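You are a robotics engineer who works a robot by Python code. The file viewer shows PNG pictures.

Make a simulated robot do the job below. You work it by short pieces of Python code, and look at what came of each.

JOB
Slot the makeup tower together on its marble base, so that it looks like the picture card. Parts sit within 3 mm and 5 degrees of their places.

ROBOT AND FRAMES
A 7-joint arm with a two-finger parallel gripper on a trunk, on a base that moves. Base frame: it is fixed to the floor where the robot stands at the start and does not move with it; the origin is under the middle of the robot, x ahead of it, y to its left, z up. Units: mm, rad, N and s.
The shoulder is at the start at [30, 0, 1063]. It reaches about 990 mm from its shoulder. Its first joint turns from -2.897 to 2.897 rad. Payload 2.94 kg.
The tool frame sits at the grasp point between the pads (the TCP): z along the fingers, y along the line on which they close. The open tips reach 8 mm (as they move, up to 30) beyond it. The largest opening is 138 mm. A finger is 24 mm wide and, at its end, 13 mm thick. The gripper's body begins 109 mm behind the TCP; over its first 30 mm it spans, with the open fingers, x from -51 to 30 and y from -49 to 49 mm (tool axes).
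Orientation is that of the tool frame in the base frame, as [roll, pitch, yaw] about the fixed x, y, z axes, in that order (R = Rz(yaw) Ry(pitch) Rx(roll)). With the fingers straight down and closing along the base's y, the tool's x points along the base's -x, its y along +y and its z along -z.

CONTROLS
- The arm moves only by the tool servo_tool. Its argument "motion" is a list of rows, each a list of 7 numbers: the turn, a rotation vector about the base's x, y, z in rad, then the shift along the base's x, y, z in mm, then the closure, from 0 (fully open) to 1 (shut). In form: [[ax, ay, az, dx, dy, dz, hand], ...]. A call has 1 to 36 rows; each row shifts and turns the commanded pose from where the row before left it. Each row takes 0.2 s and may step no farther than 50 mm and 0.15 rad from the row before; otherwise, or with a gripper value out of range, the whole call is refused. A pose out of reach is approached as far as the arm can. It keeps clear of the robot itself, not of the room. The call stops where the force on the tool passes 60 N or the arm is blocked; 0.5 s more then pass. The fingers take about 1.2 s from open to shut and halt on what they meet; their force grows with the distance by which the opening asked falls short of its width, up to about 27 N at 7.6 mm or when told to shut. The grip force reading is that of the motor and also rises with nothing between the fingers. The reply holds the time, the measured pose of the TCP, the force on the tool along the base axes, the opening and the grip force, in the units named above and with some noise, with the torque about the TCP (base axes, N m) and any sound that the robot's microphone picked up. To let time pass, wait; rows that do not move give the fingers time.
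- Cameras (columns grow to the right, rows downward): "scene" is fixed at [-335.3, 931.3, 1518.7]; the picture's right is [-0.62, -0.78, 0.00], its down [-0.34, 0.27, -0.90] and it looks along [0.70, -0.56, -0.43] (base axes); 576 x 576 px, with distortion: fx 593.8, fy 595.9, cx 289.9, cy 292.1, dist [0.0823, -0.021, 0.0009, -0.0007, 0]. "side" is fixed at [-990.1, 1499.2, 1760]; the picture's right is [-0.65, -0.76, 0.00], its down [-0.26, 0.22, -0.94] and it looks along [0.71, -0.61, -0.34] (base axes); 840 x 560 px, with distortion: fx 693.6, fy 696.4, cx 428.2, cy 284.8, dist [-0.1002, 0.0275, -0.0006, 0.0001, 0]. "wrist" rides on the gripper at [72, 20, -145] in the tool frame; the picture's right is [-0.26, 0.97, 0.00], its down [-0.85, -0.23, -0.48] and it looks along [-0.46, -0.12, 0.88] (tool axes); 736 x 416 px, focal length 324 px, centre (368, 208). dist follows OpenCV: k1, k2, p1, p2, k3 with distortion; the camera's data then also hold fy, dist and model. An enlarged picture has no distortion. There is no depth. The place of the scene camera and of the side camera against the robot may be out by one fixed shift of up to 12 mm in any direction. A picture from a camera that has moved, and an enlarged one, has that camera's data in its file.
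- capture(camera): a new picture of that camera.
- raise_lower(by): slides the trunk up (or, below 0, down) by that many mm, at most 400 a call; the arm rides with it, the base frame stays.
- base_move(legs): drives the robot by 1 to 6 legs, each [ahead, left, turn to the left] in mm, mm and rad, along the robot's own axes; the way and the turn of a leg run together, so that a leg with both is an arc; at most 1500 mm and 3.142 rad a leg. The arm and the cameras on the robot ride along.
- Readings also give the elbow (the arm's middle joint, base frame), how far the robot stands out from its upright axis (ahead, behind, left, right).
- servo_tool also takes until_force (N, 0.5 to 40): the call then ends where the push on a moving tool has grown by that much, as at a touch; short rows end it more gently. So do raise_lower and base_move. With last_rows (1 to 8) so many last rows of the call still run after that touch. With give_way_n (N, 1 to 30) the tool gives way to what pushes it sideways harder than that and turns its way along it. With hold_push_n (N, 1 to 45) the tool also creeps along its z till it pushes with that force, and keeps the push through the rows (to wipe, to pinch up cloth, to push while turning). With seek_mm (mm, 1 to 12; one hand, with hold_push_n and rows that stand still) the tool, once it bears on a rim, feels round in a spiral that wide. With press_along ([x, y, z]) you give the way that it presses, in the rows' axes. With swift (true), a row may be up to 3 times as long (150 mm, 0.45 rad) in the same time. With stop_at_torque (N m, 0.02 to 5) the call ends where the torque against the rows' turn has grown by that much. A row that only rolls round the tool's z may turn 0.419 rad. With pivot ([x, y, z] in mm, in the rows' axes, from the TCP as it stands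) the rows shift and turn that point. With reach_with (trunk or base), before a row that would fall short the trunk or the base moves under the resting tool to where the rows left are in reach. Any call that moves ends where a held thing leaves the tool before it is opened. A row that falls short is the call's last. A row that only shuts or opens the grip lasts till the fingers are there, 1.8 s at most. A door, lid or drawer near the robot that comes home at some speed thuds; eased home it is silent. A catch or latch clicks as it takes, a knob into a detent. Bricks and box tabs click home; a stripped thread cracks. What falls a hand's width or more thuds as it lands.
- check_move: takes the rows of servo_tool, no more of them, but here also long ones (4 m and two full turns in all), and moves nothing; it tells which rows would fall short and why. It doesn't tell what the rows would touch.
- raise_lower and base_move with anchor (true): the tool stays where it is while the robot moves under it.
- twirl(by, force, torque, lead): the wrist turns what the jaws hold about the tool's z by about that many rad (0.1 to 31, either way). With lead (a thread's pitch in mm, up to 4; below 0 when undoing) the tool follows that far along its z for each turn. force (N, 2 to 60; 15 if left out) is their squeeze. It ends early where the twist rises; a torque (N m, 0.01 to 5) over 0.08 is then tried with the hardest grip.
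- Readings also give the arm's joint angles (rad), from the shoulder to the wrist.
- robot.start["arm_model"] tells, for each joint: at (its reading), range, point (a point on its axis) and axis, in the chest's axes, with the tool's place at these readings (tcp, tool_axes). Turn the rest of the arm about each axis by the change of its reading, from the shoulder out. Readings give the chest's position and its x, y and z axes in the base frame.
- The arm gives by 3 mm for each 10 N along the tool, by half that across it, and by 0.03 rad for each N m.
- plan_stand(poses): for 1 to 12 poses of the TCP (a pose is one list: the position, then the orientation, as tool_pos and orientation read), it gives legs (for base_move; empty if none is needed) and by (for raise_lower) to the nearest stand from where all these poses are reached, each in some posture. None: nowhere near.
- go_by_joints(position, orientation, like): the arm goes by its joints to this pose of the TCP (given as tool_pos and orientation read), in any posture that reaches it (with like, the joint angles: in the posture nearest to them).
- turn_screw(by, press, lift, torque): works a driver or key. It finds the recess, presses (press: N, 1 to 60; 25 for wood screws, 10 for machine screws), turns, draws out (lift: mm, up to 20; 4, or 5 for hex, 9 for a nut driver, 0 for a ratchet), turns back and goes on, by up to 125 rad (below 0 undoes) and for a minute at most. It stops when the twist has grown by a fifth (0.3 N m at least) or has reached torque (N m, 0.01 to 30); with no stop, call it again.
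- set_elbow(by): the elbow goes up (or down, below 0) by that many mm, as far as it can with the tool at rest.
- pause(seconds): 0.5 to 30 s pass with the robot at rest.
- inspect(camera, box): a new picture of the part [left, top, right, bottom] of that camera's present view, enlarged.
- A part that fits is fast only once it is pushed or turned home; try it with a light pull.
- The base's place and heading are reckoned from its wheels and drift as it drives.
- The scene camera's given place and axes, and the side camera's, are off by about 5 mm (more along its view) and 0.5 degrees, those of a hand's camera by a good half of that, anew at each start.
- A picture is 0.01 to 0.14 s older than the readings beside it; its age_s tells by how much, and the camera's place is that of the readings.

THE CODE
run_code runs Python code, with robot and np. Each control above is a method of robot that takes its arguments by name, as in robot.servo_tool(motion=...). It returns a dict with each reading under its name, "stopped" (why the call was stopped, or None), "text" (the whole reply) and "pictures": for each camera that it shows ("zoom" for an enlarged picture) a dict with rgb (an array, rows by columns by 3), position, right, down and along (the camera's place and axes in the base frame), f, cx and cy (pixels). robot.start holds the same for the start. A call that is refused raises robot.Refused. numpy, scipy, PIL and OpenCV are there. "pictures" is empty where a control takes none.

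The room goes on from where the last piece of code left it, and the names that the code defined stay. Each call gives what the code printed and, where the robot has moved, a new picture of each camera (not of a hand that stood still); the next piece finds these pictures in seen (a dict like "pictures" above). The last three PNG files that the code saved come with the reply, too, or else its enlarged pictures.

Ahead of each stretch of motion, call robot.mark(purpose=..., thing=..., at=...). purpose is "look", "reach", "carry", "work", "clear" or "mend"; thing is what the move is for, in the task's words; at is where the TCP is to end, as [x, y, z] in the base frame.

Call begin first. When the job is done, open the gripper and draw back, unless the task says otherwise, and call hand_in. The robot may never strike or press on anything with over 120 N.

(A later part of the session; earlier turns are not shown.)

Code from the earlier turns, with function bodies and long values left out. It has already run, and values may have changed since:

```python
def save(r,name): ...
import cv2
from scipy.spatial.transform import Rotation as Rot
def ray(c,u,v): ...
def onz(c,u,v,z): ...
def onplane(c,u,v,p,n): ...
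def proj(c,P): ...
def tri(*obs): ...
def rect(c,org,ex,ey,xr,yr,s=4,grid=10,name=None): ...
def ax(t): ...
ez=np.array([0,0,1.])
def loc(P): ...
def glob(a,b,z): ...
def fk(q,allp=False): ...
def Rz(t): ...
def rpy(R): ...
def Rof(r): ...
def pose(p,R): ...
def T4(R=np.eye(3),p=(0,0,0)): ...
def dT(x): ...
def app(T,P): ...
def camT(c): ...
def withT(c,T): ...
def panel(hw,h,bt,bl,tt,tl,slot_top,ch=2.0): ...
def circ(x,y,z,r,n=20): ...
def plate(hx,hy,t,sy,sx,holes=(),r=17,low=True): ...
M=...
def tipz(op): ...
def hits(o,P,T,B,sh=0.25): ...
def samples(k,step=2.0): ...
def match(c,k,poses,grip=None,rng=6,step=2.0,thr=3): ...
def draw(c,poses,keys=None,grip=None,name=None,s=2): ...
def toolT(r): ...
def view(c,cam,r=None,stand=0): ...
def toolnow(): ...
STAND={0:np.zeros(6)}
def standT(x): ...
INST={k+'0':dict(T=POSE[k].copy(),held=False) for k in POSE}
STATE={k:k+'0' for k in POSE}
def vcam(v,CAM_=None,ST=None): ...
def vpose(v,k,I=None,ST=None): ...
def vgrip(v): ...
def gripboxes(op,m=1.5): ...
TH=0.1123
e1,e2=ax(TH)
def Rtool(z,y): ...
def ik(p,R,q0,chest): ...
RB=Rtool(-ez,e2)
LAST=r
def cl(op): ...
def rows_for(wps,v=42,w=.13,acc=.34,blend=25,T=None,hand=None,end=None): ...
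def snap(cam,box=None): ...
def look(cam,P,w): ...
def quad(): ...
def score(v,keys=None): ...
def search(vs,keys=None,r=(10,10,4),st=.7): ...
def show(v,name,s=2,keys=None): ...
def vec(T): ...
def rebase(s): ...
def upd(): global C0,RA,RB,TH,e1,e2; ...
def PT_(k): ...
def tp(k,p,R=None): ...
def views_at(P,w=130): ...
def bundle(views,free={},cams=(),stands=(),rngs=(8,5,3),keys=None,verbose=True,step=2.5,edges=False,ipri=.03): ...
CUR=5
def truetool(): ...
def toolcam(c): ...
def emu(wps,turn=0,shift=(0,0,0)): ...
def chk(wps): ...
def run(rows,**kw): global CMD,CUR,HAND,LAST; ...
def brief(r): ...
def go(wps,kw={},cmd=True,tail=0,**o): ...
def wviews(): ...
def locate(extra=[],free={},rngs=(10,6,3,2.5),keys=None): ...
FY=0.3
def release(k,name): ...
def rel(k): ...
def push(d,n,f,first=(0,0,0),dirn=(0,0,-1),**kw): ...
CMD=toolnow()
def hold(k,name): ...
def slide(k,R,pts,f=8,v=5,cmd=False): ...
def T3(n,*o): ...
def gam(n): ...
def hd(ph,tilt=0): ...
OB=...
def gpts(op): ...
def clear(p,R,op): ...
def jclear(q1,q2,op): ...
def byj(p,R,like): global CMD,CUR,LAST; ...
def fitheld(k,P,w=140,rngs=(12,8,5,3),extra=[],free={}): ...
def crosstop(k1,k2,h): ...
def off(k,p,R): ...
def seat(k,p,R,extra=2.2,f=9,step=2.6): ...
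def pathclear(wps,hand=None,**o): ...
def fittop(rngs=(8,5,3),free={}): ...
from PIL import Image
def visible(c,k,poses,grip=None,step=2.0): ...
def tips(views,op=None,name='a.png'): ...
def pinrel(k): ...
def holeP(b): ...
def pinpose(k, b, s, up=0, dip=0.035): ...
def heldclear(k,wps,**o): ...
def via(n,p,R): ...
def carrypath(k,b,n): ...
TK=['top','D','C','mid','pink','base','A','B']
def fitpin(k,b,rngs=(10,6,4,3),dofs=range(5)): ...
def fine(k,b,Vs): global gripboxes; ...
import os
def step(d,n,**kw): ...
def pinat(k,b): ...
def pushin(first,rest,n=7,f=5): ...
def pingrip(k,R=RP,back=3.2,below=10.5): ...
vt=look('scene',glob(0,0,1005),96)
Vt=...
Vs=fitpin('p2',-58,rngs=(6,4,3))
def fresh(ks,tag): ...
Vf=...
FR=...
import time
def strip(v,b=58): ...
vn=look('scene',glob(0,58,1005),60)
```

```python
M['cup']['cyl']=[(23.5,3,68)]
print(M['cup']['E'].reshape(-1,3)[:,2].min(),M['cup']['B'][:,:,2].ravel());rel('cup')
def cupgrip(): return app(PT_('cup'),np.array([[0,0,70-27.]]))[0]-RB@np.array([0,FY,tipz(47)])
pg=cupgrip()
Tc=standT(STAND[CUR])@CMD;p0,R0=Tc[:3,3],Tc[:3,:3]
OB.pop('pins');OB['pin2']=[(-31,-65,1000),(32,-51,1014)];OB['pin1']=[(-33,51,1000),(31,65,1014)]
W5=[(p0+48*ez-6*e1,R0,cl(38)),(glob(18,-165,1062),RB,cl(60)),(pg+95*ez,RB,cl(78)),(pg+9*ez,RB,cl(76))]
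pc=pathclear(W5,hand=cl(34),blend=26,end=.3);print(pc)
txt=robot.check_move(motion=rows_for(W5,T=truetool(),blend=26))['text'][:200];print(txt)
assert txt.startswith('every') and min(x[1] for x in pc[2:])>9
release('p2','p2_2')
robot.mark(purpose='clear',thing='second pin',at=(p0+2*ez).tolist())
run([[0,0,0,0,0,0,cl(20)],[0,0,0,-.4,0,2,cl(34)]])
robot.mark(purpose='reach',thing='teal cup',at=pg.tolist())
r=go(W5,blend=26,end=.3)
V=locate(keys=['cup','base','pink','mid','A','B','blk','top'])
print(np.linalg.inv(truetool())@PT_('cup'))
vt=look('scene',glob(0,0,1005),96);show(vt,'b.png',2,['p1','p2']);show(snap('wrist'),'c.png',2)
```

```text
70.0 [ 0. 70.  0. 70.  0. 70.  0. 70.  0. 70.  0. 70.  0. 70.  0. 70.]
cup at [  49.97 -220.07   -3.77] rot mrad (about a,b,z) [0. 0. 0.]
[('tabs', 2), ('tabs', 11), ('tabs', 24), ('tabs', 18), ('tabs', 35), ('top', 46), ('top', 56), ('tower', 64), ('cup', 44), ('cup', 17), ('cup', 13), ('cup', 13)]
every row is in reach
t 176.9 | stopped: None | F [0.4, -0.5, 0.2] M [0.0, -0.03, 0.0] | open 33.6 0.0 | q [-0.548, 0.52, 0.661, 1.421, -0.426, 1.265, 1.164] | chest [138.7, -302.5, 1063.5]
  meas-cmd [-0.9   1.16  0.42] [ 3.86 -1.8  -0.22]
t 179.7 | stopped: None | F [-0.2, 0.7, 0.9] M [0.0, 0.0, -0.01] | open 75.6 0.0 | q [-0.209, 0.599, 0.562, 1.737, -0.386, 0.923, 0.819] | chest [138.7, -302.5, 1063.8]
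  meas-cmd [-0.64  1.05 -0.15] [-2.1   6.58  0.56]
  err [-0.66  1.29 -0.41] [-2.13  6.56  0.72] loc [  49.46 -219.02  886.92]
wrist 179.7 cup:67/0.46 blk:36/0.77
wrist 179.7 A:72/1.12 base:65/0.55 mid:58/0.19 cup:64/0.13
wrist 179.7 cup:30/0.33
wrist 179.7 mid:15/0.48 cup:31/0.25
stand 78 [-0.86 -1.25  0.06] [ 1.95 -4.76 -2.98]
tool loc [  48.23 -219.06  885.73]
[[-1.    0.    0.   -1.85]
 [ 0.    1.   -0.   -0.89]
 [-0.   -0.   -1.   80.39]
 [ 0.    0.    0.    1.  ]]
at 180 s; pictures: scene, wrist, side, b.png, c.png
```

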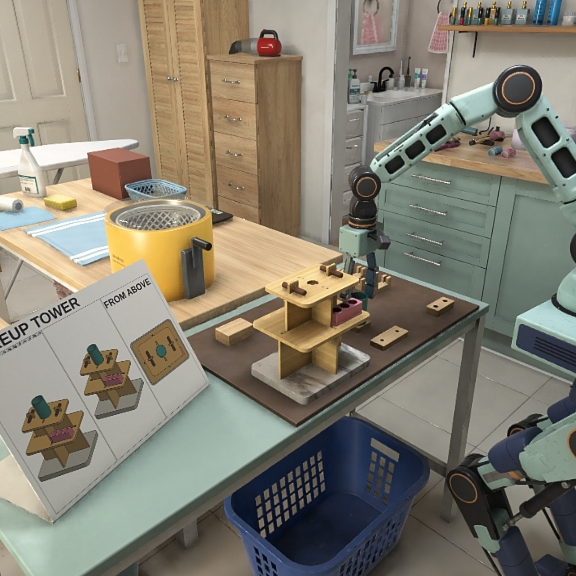

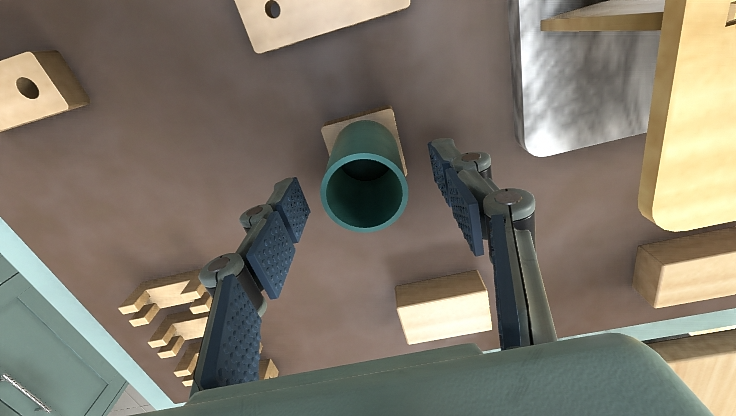

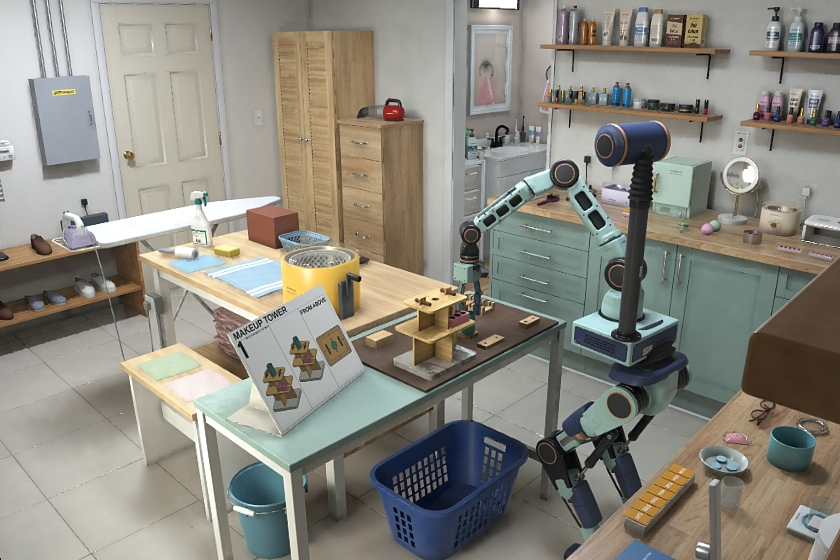

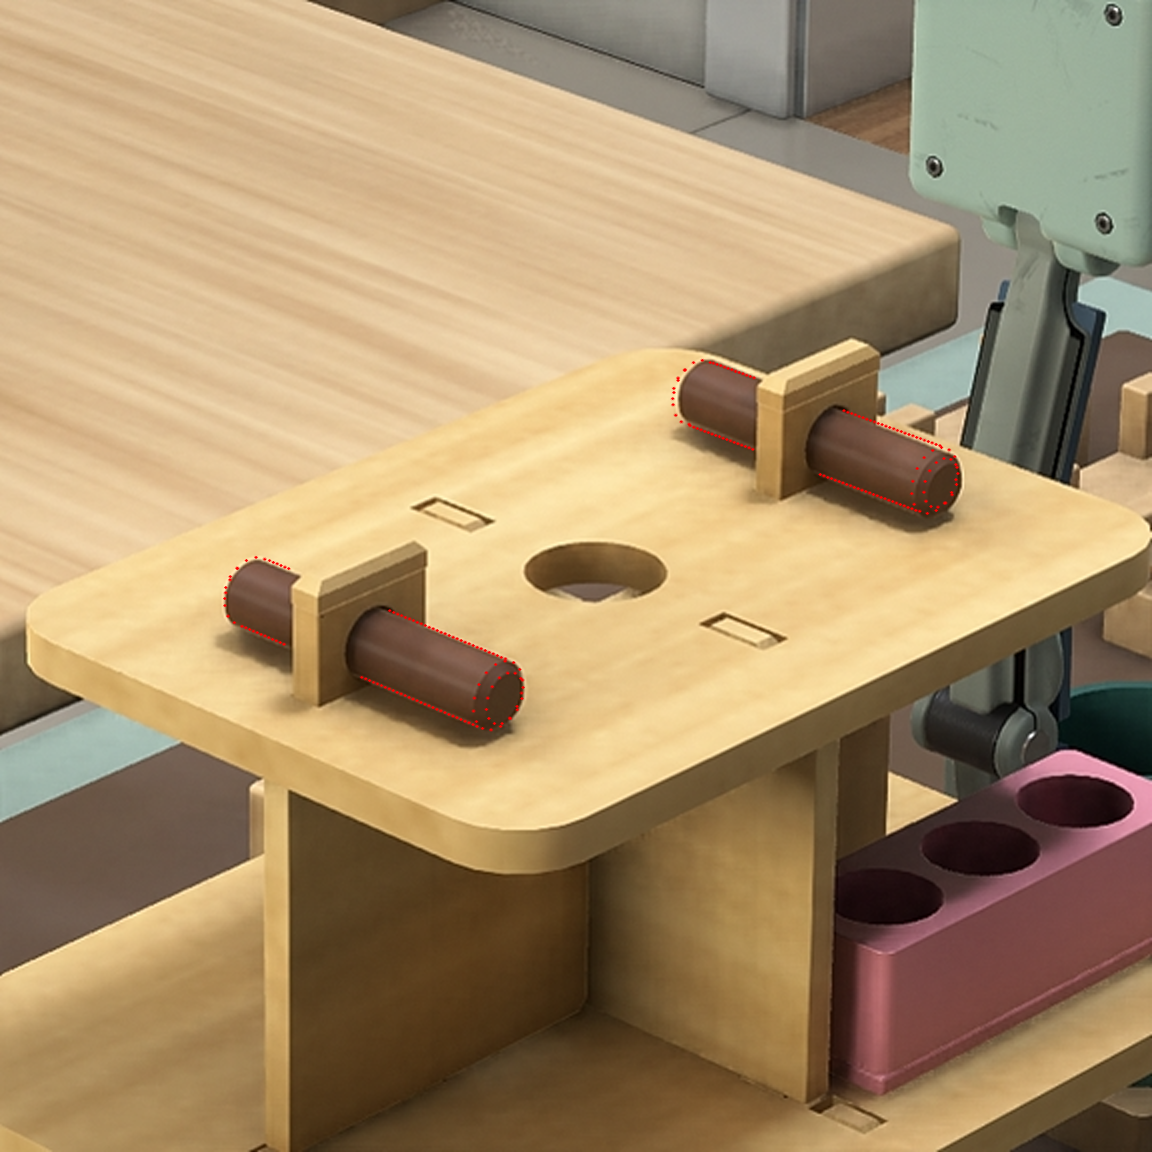

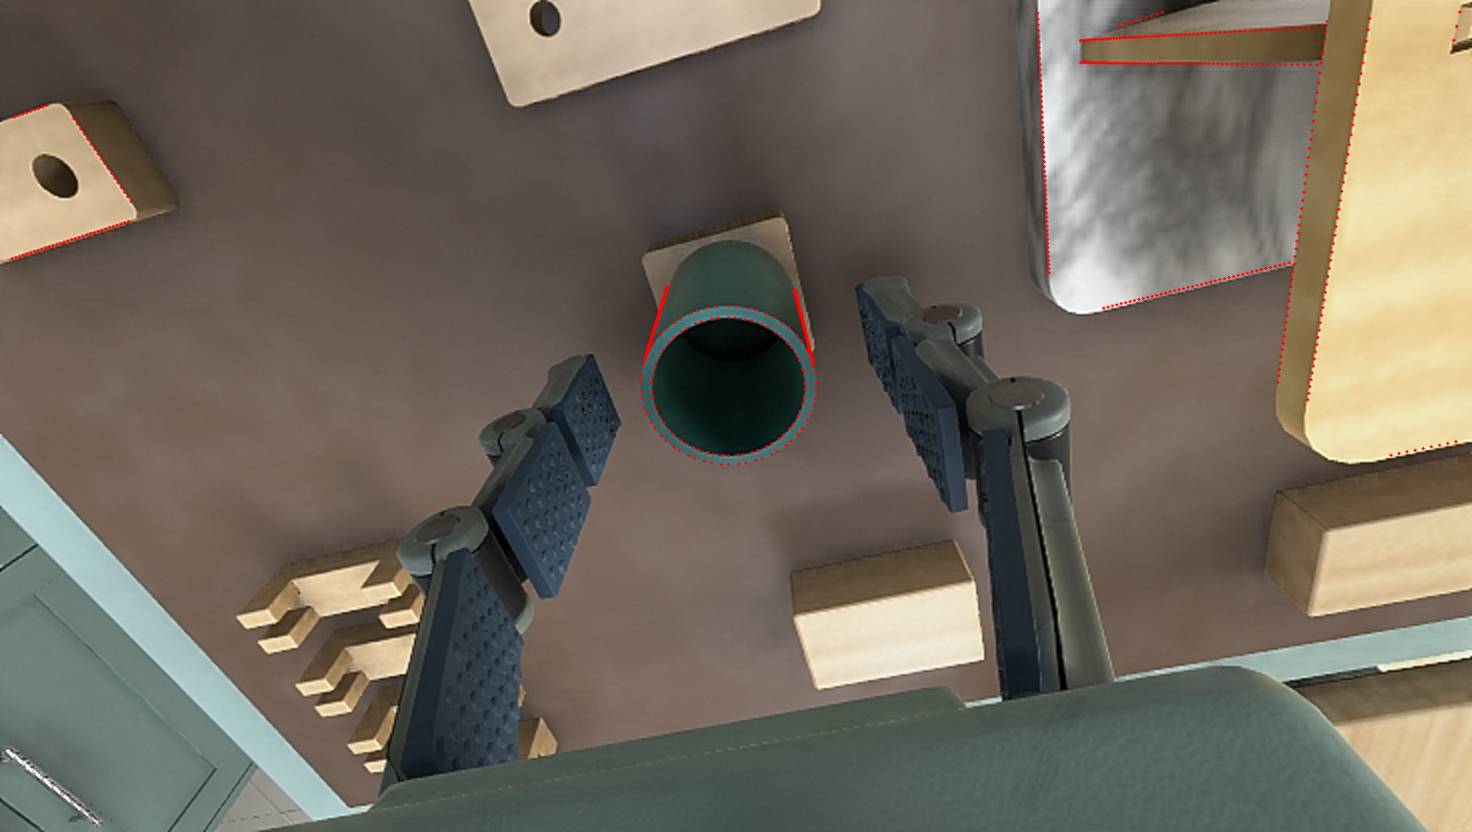

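```python
pg=cupgrip();T=truetool()
robot.mark(purpose='reach',thing='teal cup',at=pg.tolist())
rows=rows_for([(T[:3,3]+(pg-T[:3,3])*[.8,.8,1],T[:3,:3],cl(60))],T=T,v=12)+[[0,0,0,0,0,0,cl(39)]]
r=run(rows)
V=locate(keys=['cup','base','pink','mid','A','B','blk','top'])
hold('cup','cup1');print(INST['cup1']['T'])
PH=PT_('top')[:3,3];RC=Rz(TH)
Tc=standT(STAND[CUR])@CMD;p0,R0=Tc[:3,3],Tc[:3,:3]
pe,Re=via(76,*tp('cup',PH+17*ez,RC));dz=pe[2]-17-PH[2]
W6=[(p0+60*ez,R0),(glob(50,-160,1030+dz),Re),(glob(36,-45,1040+dz),Re),(pe+21*ez+6*e1,Re),(pe,Re)]
def cupclear(wps,**o):
    T=truetool();p,R=T[:3,3],T[:3,:3];a=np.linspace(0,2*np.pi,24)
    Q=app(INST['cup1']['T'],np.concatenate([np.c_[r*np.cos(a),r*np.sin(a),np.full(24,z)] for r,z in((12,-10),(5,-10),(23.5,0),(18,0),(23.5,10),(23.5,25),(23.5,45))]));out=[]
    for w in rows_for(wps,T=T,**o):
        p=p+w[3:6];R=Rot.from_rotvec(w[:3]).as_matrix()@R;L=np.array([loc(x) for x in Q@R.T+p])
        out.append(min({kk:int(np.linalg.norm(np.maximum(0,np.maximum(np.array(lo)-L,L-np.array(hi))),axis=1).min()) for kk,(lo,hi) in OB.items() if kk!='cup'}.items(),key=lambda x:x[1]))
    return out
o6=dict(v=36,blend=24,acc=.28,end=.24)
print(cupclear(W6,**o6));print(pathclear(W6,hand=cl(47),**o6));print(robot.check_move(motion=rows_for(W6,T=truetool(),**o6))['text'][:400])
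```

```text
t 180.9 | stopped: None | F [0.1, 0.2, 0.7] M [0.01, 0.0, -0.03] | open 46.8 19.2 | q [-0.211, 0.611, 0.555, 1.74, -0.393, 0.908, 0.819] | chest [138.6, -302.5, 1063.8]
  meas-cmd [-1.51  1.51 -1.14] [-0.82  3.65  0.47]
wrist 180.9 cup:63/0.29 blk:29/0.24
wrist 180.9 A:72/0.37 base:64/1.03 mid:53/0.70 cup:17/0.25
wrist 180.9 cup:30/0.17
wrist 180.9 mid:12/1.35 cup:20/0.19
stand 79 [-0.21 -2.05  1.08] [ 1.93  1.58 -5.16]
tool loc [  49.56 -220.37  878.51]
[[-1.    0.    0.   -0.74]
 [ 0.    1.    0.    0.28]
 [-0.    0.   -1.   73.16]
 [ 0.    0.    0.    1.  ]]
[('cupped', 0), ('cupped', 11), ('cupped', 36), ('cupped', 69), ('tower', 68), ('tower', 65), ('top', 68), ('top', 57), ('top', 45), ('top', 26), ('pin2', 13), ('pin2', 15), ('tabs', 6), ('tabs', 0), ('tabs', 0), ('tabs', 0)]
[('cup', 0), ('cup', 0), ('cup', 19), ('cup', 52), ('tower', 70), ('top', 65), ('top', 60), ('top', 70), ('tabs', 69), ('tabs', 61), ('tabs', 62), ('tabs', 61), ('tabs', 59), ('tabs', 51), ('tabs', 42), ('tabs', 37)]
every row is in reach
at 181 s; pictures: scene, wrist, side, 1484_zoom.png, 1486_zoom.png, 1488_zoom.png
```

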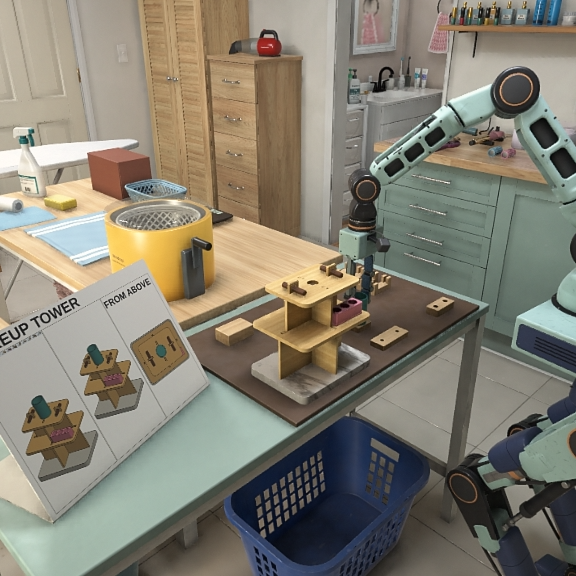

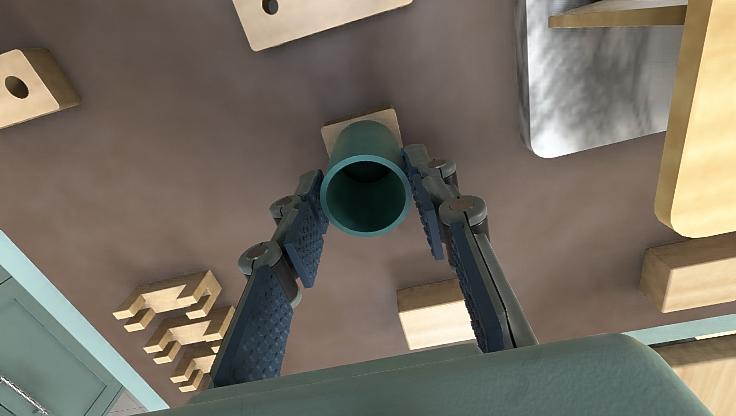

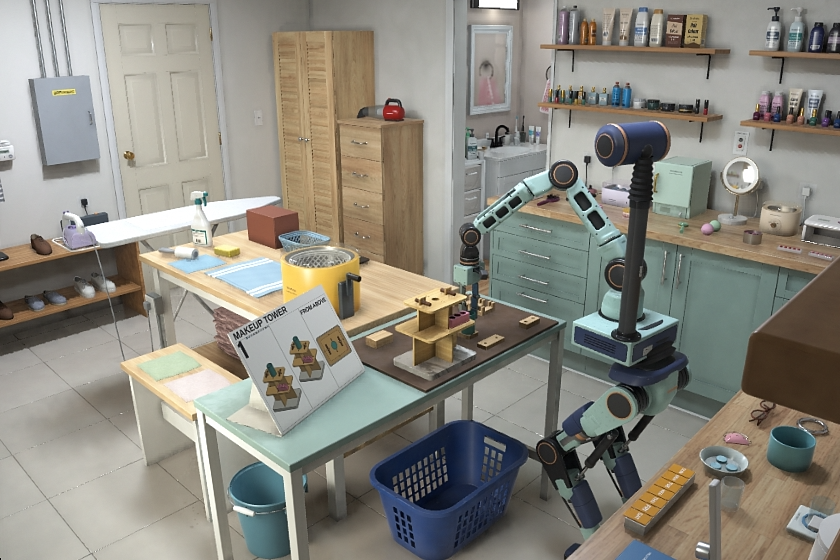

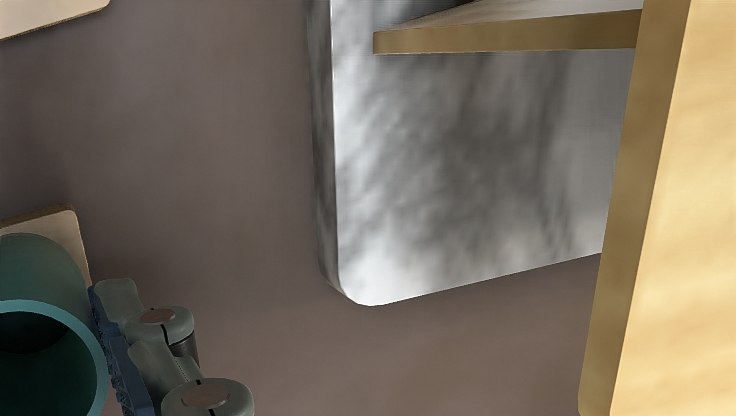

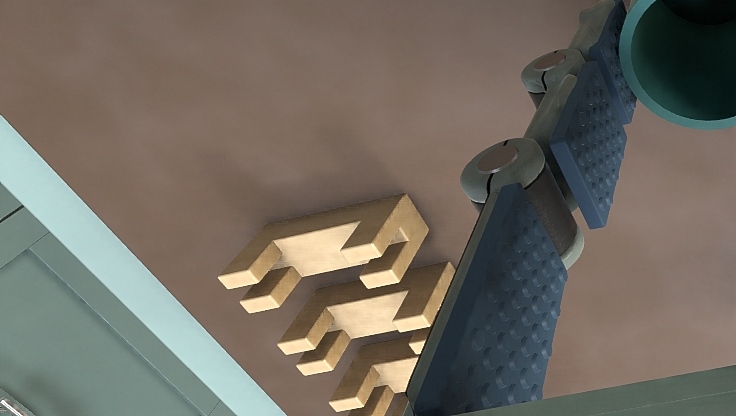

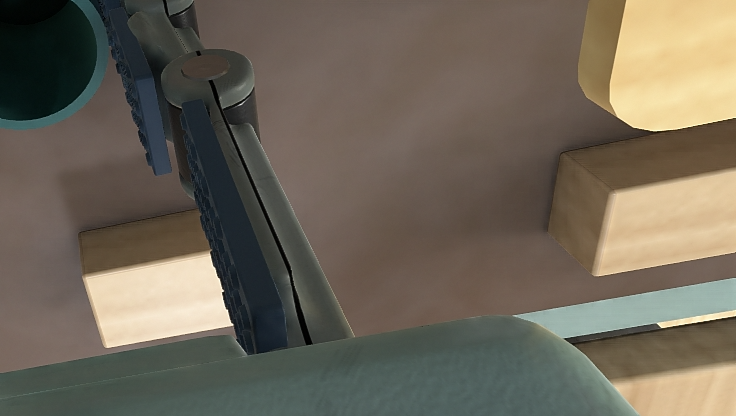

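```python
OB.pop('tabs');OB['tab1']=[(-4,45,1000),(4,72,1023)];OB['tab2']=[(-4,-72,1000),(4,-45,1023)]
W6[2]=(W6[2][0]+4*ez,Re);cc=cupclear(W6,**o6);print(cc)
txt=robot.check_move(motion=rows_for(W6,T=truetool(),**o6))['text'][:200];print(txt);assert txt.startswith('every') and min(x[1] for x in cc[2:-2])>10
robot.mark(purpose='carry',thing='teal cup',at=tp('cup',PH,RC)[0].tolist())
r=go(W6,**o6)
STAND[CUR]=STAND[76].copy()
fresh(['top','D','C'],'_g')
Vc=[look('scene',PH+25*ez,110),look('side',PH+25*ez,140)]+wviews()
bundle(Vc,{'top_g':(0,1,2,5),'D_g':(0,4,5)},stands=(CUR,),keys=TK,rngs=(10,6,4,3),ipri=.2)
Vc.append(snap('wrist',[260,110,490,240]))
bundle(Vc,{'cup1':range(5)},keys=['cup'],rngs=(8,5,3),ipri=.1)
PH=PT_('top')[:3,3];off('cup',PH,RC)
show(Vc[0],'a.png',2,['cup','top']);show(snap('wrist'),'b.png',2)
```

```text
[('cupped', 0), ('cupped', 11), ('cupped', 36), ('cupped', 69), ('tower', 68), ('tower', 65), ('top', 68), ('top', 57), ('top', 45), ('top', 27), ('pin2', 16), ('pin2', 18), ('tab2', 19), ('tab2', 18), ('top', 11), ('top', 6)]
every row is in reach
t 184.6 | stopped: None | F [0.2, 0.4, -0.2] M [0.02, 0.0, 0.01] | open 46.8 26.3 | q [-0.733, 0.749, 0.593, 0.853, -0.389, 1.627, 1.065] | chest [139.2, -302.3, 1063.7]
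  meas-cmd [-2.47  0.07 -1.32] [ 2.14 -2.32 -2.53]
  err [-1.04  0.06 -0.78] [ 2.14 -2.31 -2.53] loc [   0.22   -1.25 1089.8 ]
scene 184.6 C:54/0.15 D:108/0.20 mid:104/0.08 top:273/0.15 pink:109/0.16
side 184.6 A:3/0.26 B:3/0.24 C:54/0.30 D:112/0.27 mid:227/0.10 top:270/0.15 pink:109/0.17
wrist 184.6 D:14/0.60 base:52/0.06 mid:57/0.14 top:110/0.46 pink:30/0.59
wrist 184.6 D:17/0.27 base:27/0.05 mid:28/0.17 top:88/0.25
wrist 184.6 D:4/0.21 top:10/0.04
wrist 184.6 top:2/0.03
stand 80 [-0.11 -1.03 -0.74] [ 4.23  1.   -0.89]
top_g [ 501.12  204.73 1000.07] [ -0.64   0.74 117.73] [   0.43   -0.47 1000.07]
D_g [501.43 205.11 917.18] [  1.94  -1.28 116.9 ] [  0.78  -0.12 917.18]
scene 184.6 cup:91/0.48
side 184.6 cup:92/0.43
wrist 184.6 cup:63/0.12
wrist 184.6 cup:17/0.13
wrist 184.6 cup:30/0.19
wrist 184.6 cup:20/0.15
wrist 184.6 cup:98/0.22
cup1 [-1.18  0.24 73.47] [   7.79 3133.93    0.61] 
offset [-0.08 -0.04 14.87] [ 4.63 -5.56 -3.87]
at 185 s; pictures: scene, wrist, side, a.png, b.png
```

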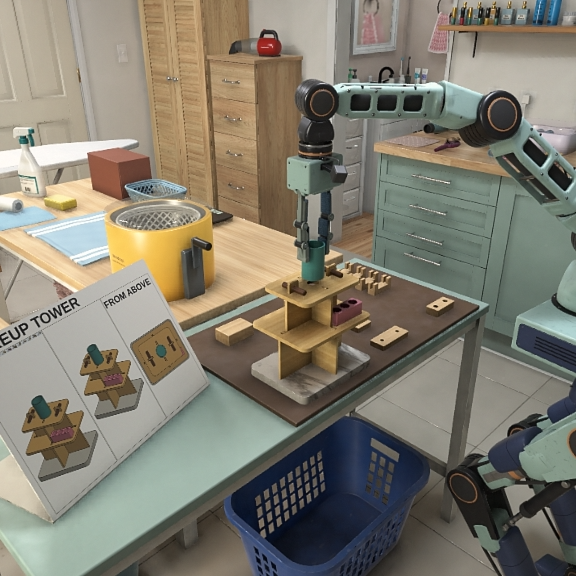

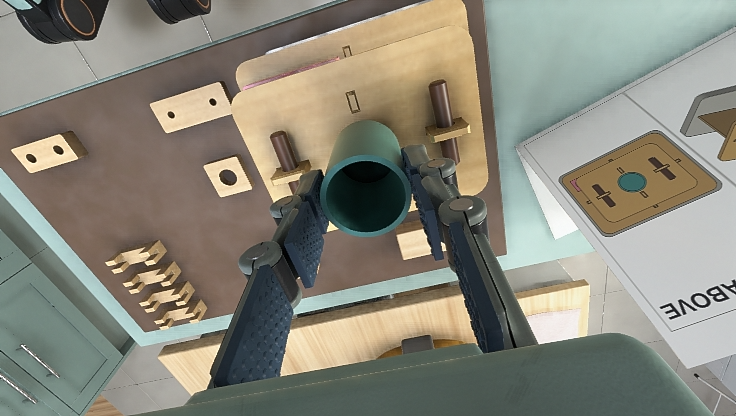

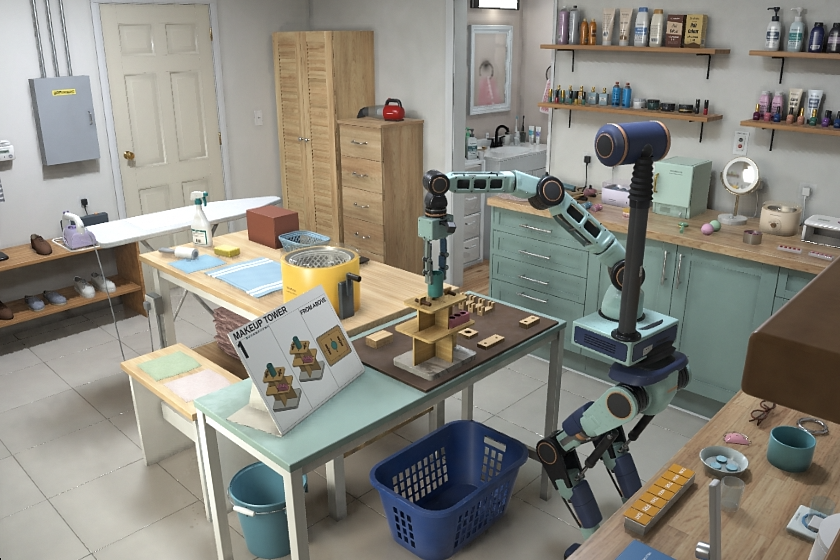

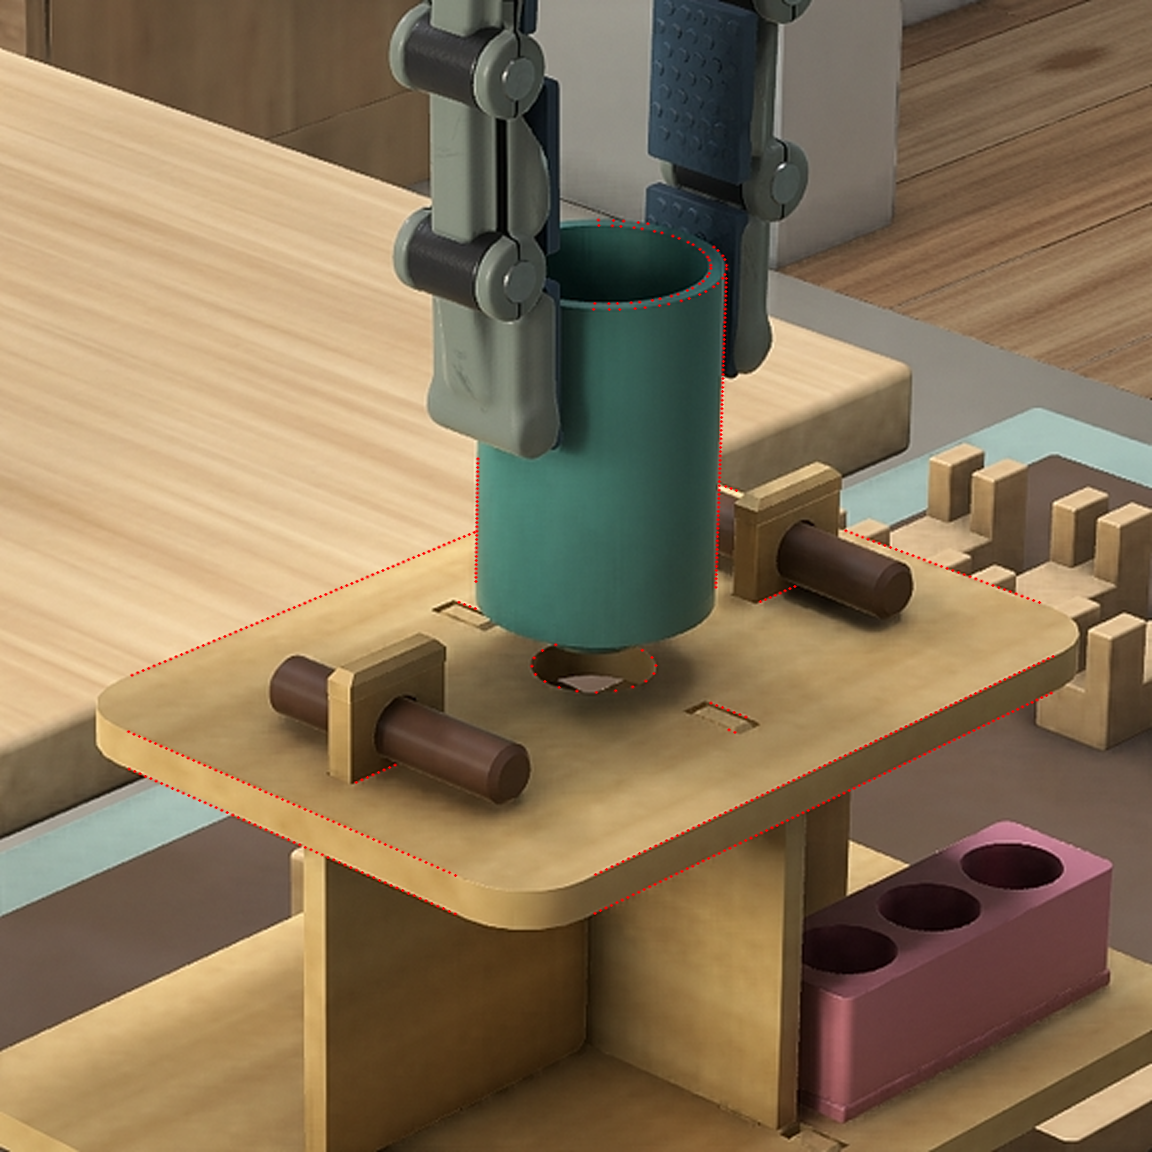

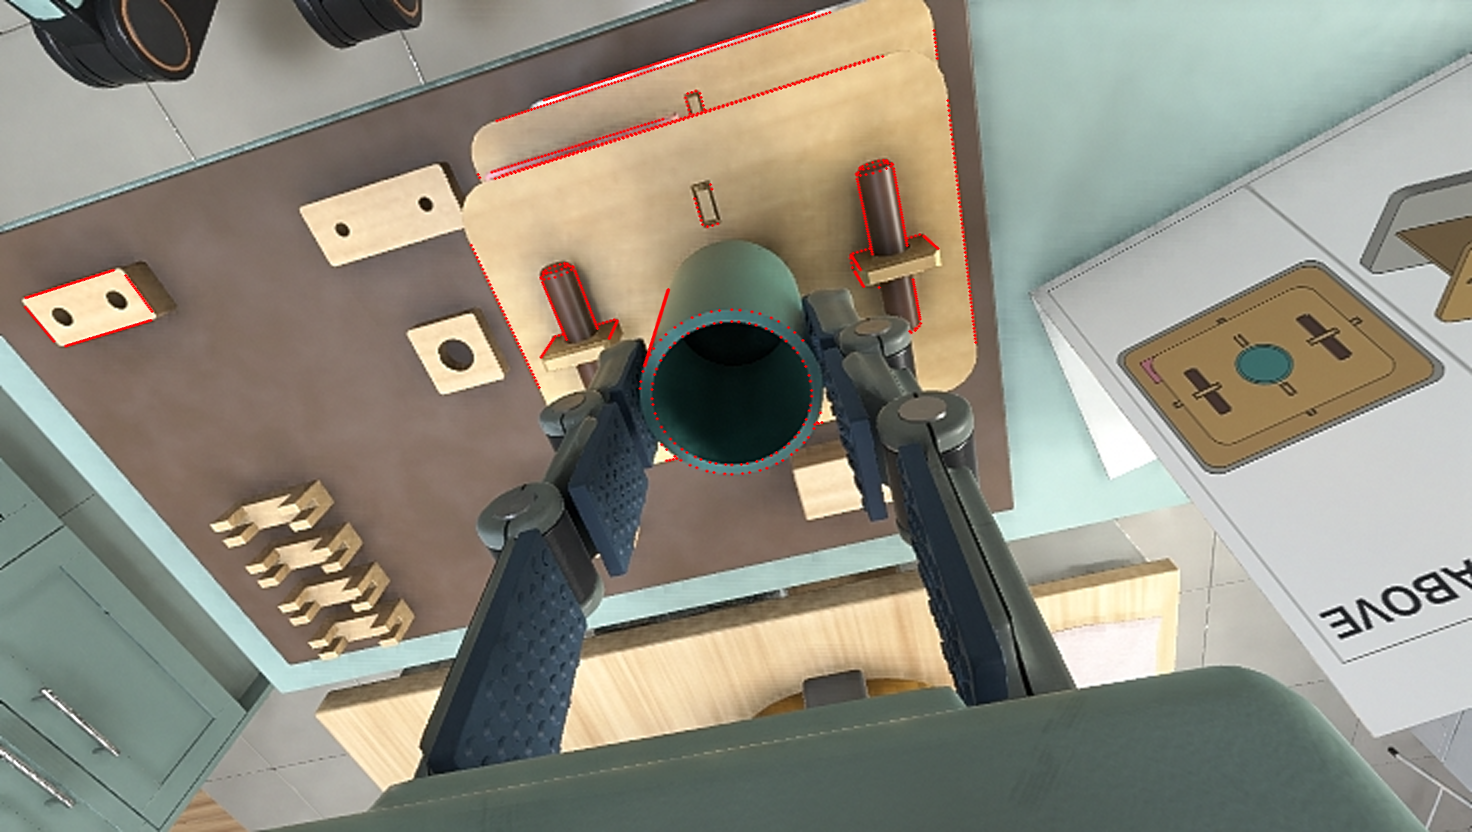

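```python
robot.mark(purpose='carry',thing='teal cup',at=tp('cup',PH,RC)[0].tolist())
r=push(2.5,7,7,first=(-.6,0,0))
def refit(tag,extra={}):
    fresh(['top','D','C','p1','p2'],tag)
    V=[look('scene',PH+25*ez,110),look('side',PH+25*ez,140)]+wviews()
    bundle(V,{'top'+tag:(0,1,2,5),'D'+tag:(0,4,5),'p1'+tag:range(5),'p2'+tag:range(5),**extra},stands=(CUR,),rngs=(10,6,4,3),ipri=.2)
    for k in('top','D','cup'):rel(k)
    pinat('p1',58);pinat('p2',-58);return V
Vc=refit('_h');off('cup',PT_('top')[:3,3],RC)
show(Vc[0],'a.png',2,['cup','top','p1','p2'])
```

```text
t 186.2 | stopped: None | F [0.3, 0.4, 2.8] M [-0.01, 0.02, -0.04] | open 46.8 26.8 | q [-0.707, 0.757, 0.634, 0.899, -0.417, 1.59, 1.084] | chest [139.0, -302.6, 1063.2]
  meas-cmd [-0.74 -0.18  0.7 ] [ 1.61 -2.41 -0.89]
tool [   0.4    -1.42 1072.91]
scene 186.2 C:52/0.10 D:106/0.26 mid:104/0.10 top:255/0.19 pink:109/0.18 cup:90/0.39 p1:90/0.40 p2:66/0.21
side 186.2 A:3/0.26 B:3/0.30 C:54/0.22 D:116/0.34 mid:227/0.10 top:248/0.16 pink:109/0.18 cup:92/0.31 p1:91/0.28 p2:66/0.33
wrist 186.2 D:9/0.21 base:51/0.07 mid:58/0.08 top:109/0.31 pink:30/0.88 cup:63/0.42 p2:60/0.21 blk:74/0.09
wrist 186.2 D:18/0.22 base:24/0.09 mid:25/0.12 top:85/0.30 cup:17/0.15 p1:81/0.53
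wrist 186.2 D:7/0.22 top:18/0.04 cup:30/0.12 p2:3/0.27 blk:6/0.04
wrist 186.2 top:8/0.13 cup:20/0.13 p1:1/0.02
stand 81 [-0.39 -0.63  0.03] [ 3.09  1.49 -1.39]
top_h [ 501.4   204.78 1000.05] [ -0.64   0.74 117.77] [   0.71   -0.45 1000.05]
D_h [501.38 205.11 917.18] [  1.65   3.71 117.58] [  0.73  -0.12 917.18]
p1_h [ 492.05  261.87 1006.91] [-1394.33 -1150.87  1535.38] [  -2.07   57.33 1006.91]
p2_h [ 508.33  147.1  1006.64] [-1397.3  -1113.05  1495.11] [   1.03  -58.54 1006.64]
top at [  0.71  -0.45 190.94] rot mrad (about a,b,z) [-0.6   0.78  3.65]
D at [  0.73  -0.12 108.07] rot mrad (about a,b,z) [1.86 3.6  3.46]
cup at [  1.41  -0.23 190.92] rot mrad (about a,b,z) [ 3.01 -4.98 -2.73]
nose/centre/tail [27.06  0.29 -0.58] [-2.93 -0.4  -0.52] [-32.92  -1.08  -0.47]
nose/centre/tail [29.76 -1.03 -0.8 ] [-0.23 -0.26 -0.58] [-30.22   0.51  -0.36]
offset [ 0.69  0.22 -0.02] [ 3.01 -4.98 -2.73]
at 186 s; pictures: scene, wrist, side, a.png
```

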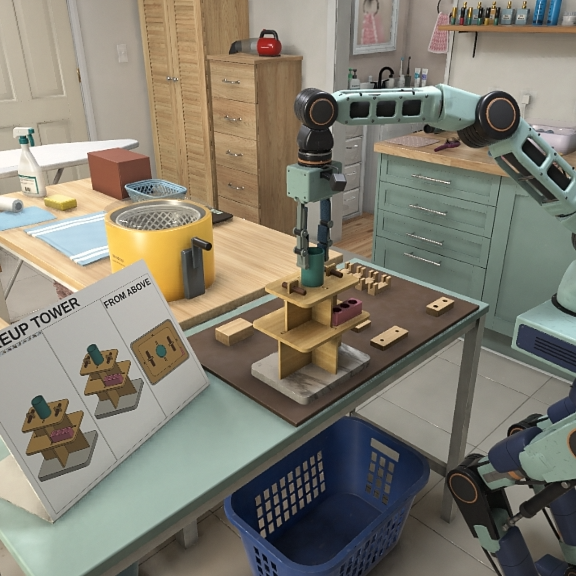

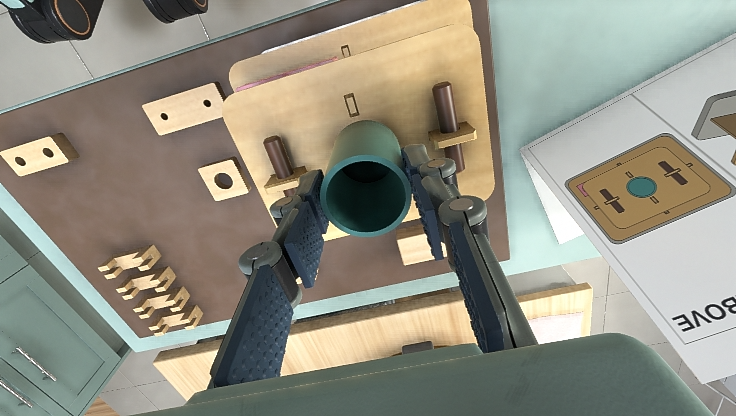

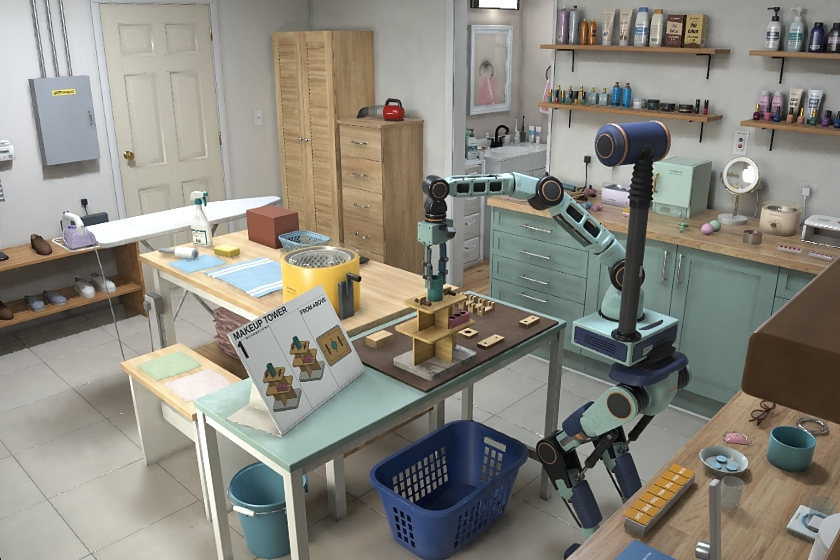

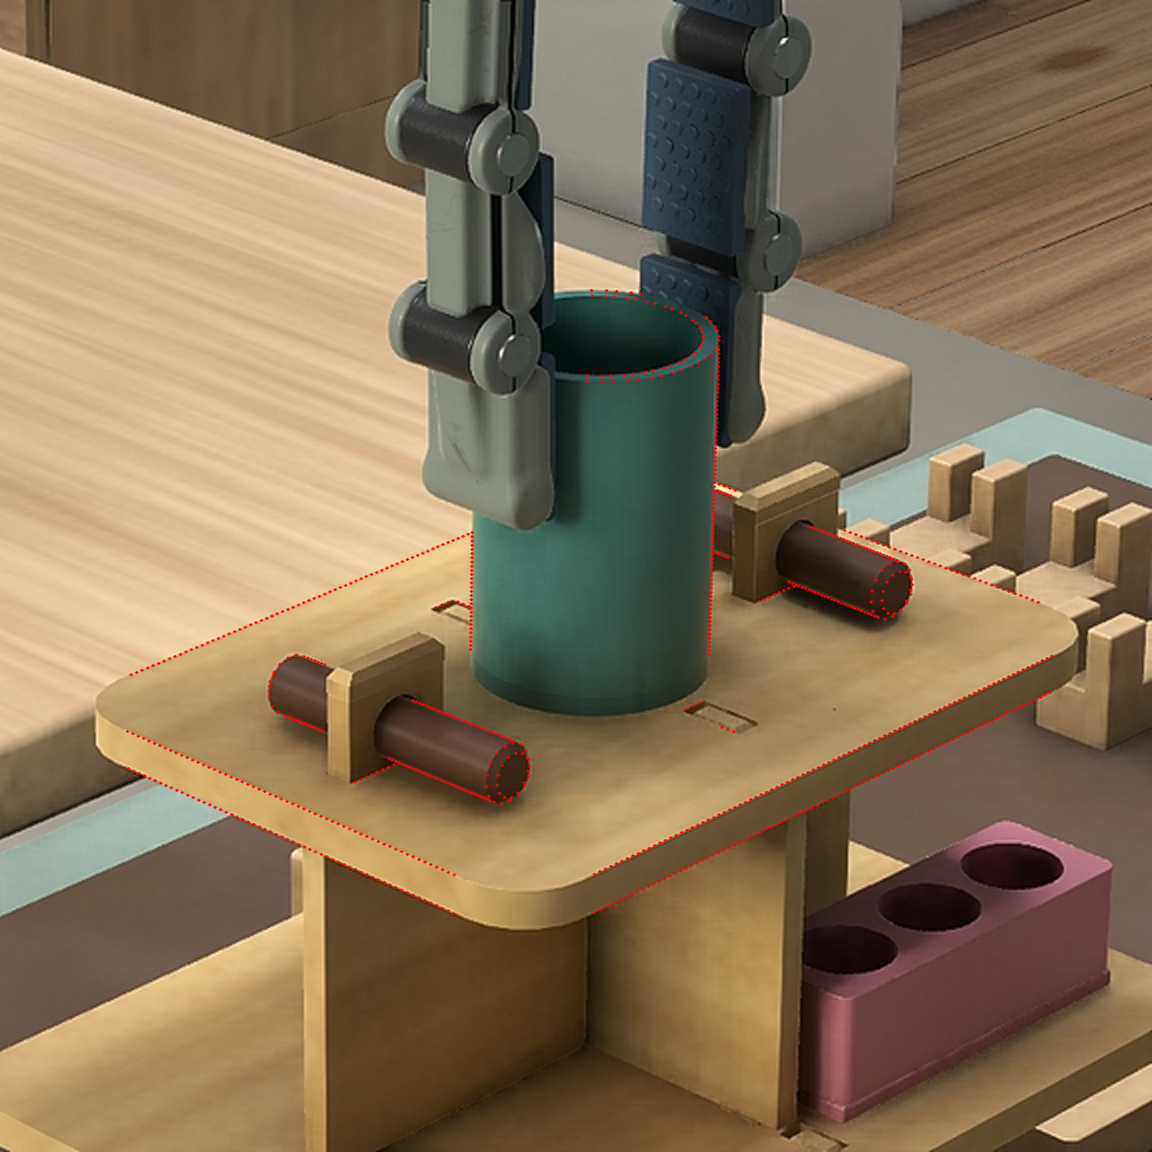

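```python
Tc=standT(STAND[CUR])@CMD;p0,R0=Tc[:3,3],Tc[:3,:3]
OB['cup']=[(-23,-24,1000),(25,24,1071)]
tail=app(PT_('p1'),np.array([[0,0,30.]]))[0];print(loc(tail))
pn=tail-(12+6.5)*e1-FY*e2;pn[2]=1000+5.5+26.4
W7=[(p0-62*e1+4*ez,R0,cl(64)),(pn-17*e1+30*ez,R0,cl(8)),(pn,R0,1.)]
o7=dict(v=24,blend=16,end=.3)
pc=pathclear(W7,hand=cl(68),**o7);print(pc)
txt=robot.check_move(motion=rows_for(W7+[(pn+10*e1,R0,1.)],T=truetool(),**o7))['text'][:200];print(txt)
assert txt.startswith('every') and min(x[1] for x in pc[:-2])>6
release('cup','cup2')
robot.mark(purpose='clear',thing='teal cup',at=p0.tolist())
run([[0,0,0,0,0,0,cl(68)]]);assert LAST['opening']>62
robot.mark(purpose='mend',thing='first pin',at=(pn+9*e1-2*ez).tolist())
r=go(W7,**o7)
Vc=refit('_i',{'cup2':range(5)});T=truetool();print('tool',loc(T[:3,3]),'edge tip',loc(app(T,np.array([[-12,FY,26.4]]))[0]),'tail',loc(app(PT_('p1'),np.array([[0,0,30.]]))[0]))
vt=look('scene',glob(-20,58,1010),70);show(vt,'a.png',2,['p1'])
```

```text
[ -32.07   56.83 1006.97]
[('cup', 9), ('cup', 8), ('cup', 8), ('cup', 18), ('cup', 24), ('cup', 26), ('pin1', 26), ('pin1', 14), ('pin1', 7), ('top', 4)]
every row is in reach
t 187.0 | stopped: None | F [1.3, -0.3, 0.3] M [-0.02, 0.03, 0.0] | open 67.9 0.1 | q [-0.703, 0.756, 0.634, 0.906, -0.415, 1.585, 1.084] | chest [138.7, -302.8, 1062.7]
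   mean force : [-0.21, 0.17, 0.93]
  meas-cmd [ 0.12  0.4  -0.33] [ 2.29 -3.51 -1.14]
t 189.3 | stopped: None | F [0.6, -0.1, -0.2] M [-0.03, 0.01, -0.02] | open 0.0 21.4 | q [-0.843, 0.813, 0.606, 0.915, -0.422, 1.522, 1.203] | chest [138.7, -302.8, 1062.7]
  meas-cmd [-1.29 -0.26 -1.94] [-4.1   3.23  3.62]
  err [-1.29 -0.05 -1.7 ] [-4.09  3.23  3.63] loc [ -51.85   56.63 1030.2 ]
scene 189.3 C:52/0.11 D:105/0.26 mid:104/0.08 top:259/0.16 pink:108/0.19 cup:21/0.22 p1:59/0.41 p2:63/0.18
side 189.3 A:3/0.26 B:3/0.23 C:53/0.21 D:112/0.31 mid:225/0.10 top:258/0.16 pink:110/0.20 cup:22/0.05 p1:59/0.37 p2:63/0.29
wrist 189.3 B:38/0.06 C:38/0.08 base:68/0.05 mid:145/0.09 top:84/0.06 pink:62/0.18 blk:13/0.06
wrist 189.3 base:20/0.07 mid:66/0.06 top:8/0.66
wrist 189.3 C:7/0.03 D:21/0.57 mid:2/0.18 top:126/0.06 pink:40/0.19 cup:31/0.11 p2:79/0.25 blk:35/0.07
wrist 189.3 mid:32/0.05 top:19/0.46
stand 83 [-1.16 -1.13  0.9 ] [ 3.52  1.4  -0.38]
top_i [ 501.05  204.95 1000.16] [ -0.64   0.74 117.95] [   0.38   -0.24 1000.16]
D_i [501.41 205.11 917.18] [  1.77   1.63 117.73] [  0.76  -0.12 917.18]
p1_i [ 493.79  260.39 1006.02] [-1391.78 -1153.66  1539.03] [  -0.52   55.66 1006.02]
p2_i [ 508.07  147.24 1006.77] [-1399.35 -1115.84  1494.06] [   0.79  -58.38 1006.77]
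cup2 [ 499.83  206.67 1000.75] [  8.98   0.51 111.41] [  -0.63    1.61 1000.75]
top at [  0.38  -0.24 191.05] rot mrad (about a,b,z) [-0.6   0.78  3.83]
D at [  0.76  -0.12 108.07] rot mrad (about a,b,z) [1.86 1.52 3.61]
cup at [ -0.63   1.61 191.64] rot mrad (about a,b,z) [ 8.99 -0.01 -2.71]
nose/centre/tail [28.79 -1.24 -1.5 ] [-1.19 -2.05 -1.41] [-31.18  -2.86  -1.32]
nose/centre/tail [29.67 -0.83 -0.59] [-0.32 -0.09 -0.45] [-30.31   0.65  -0.32]
tool [ -52.98   56.02 1031.16] edge tip [ -41.21   56.26 1004.66] tail [ -30.51   55.04 1006.11]
at 189 s; pictures: scene, wrist, side, a.png
```

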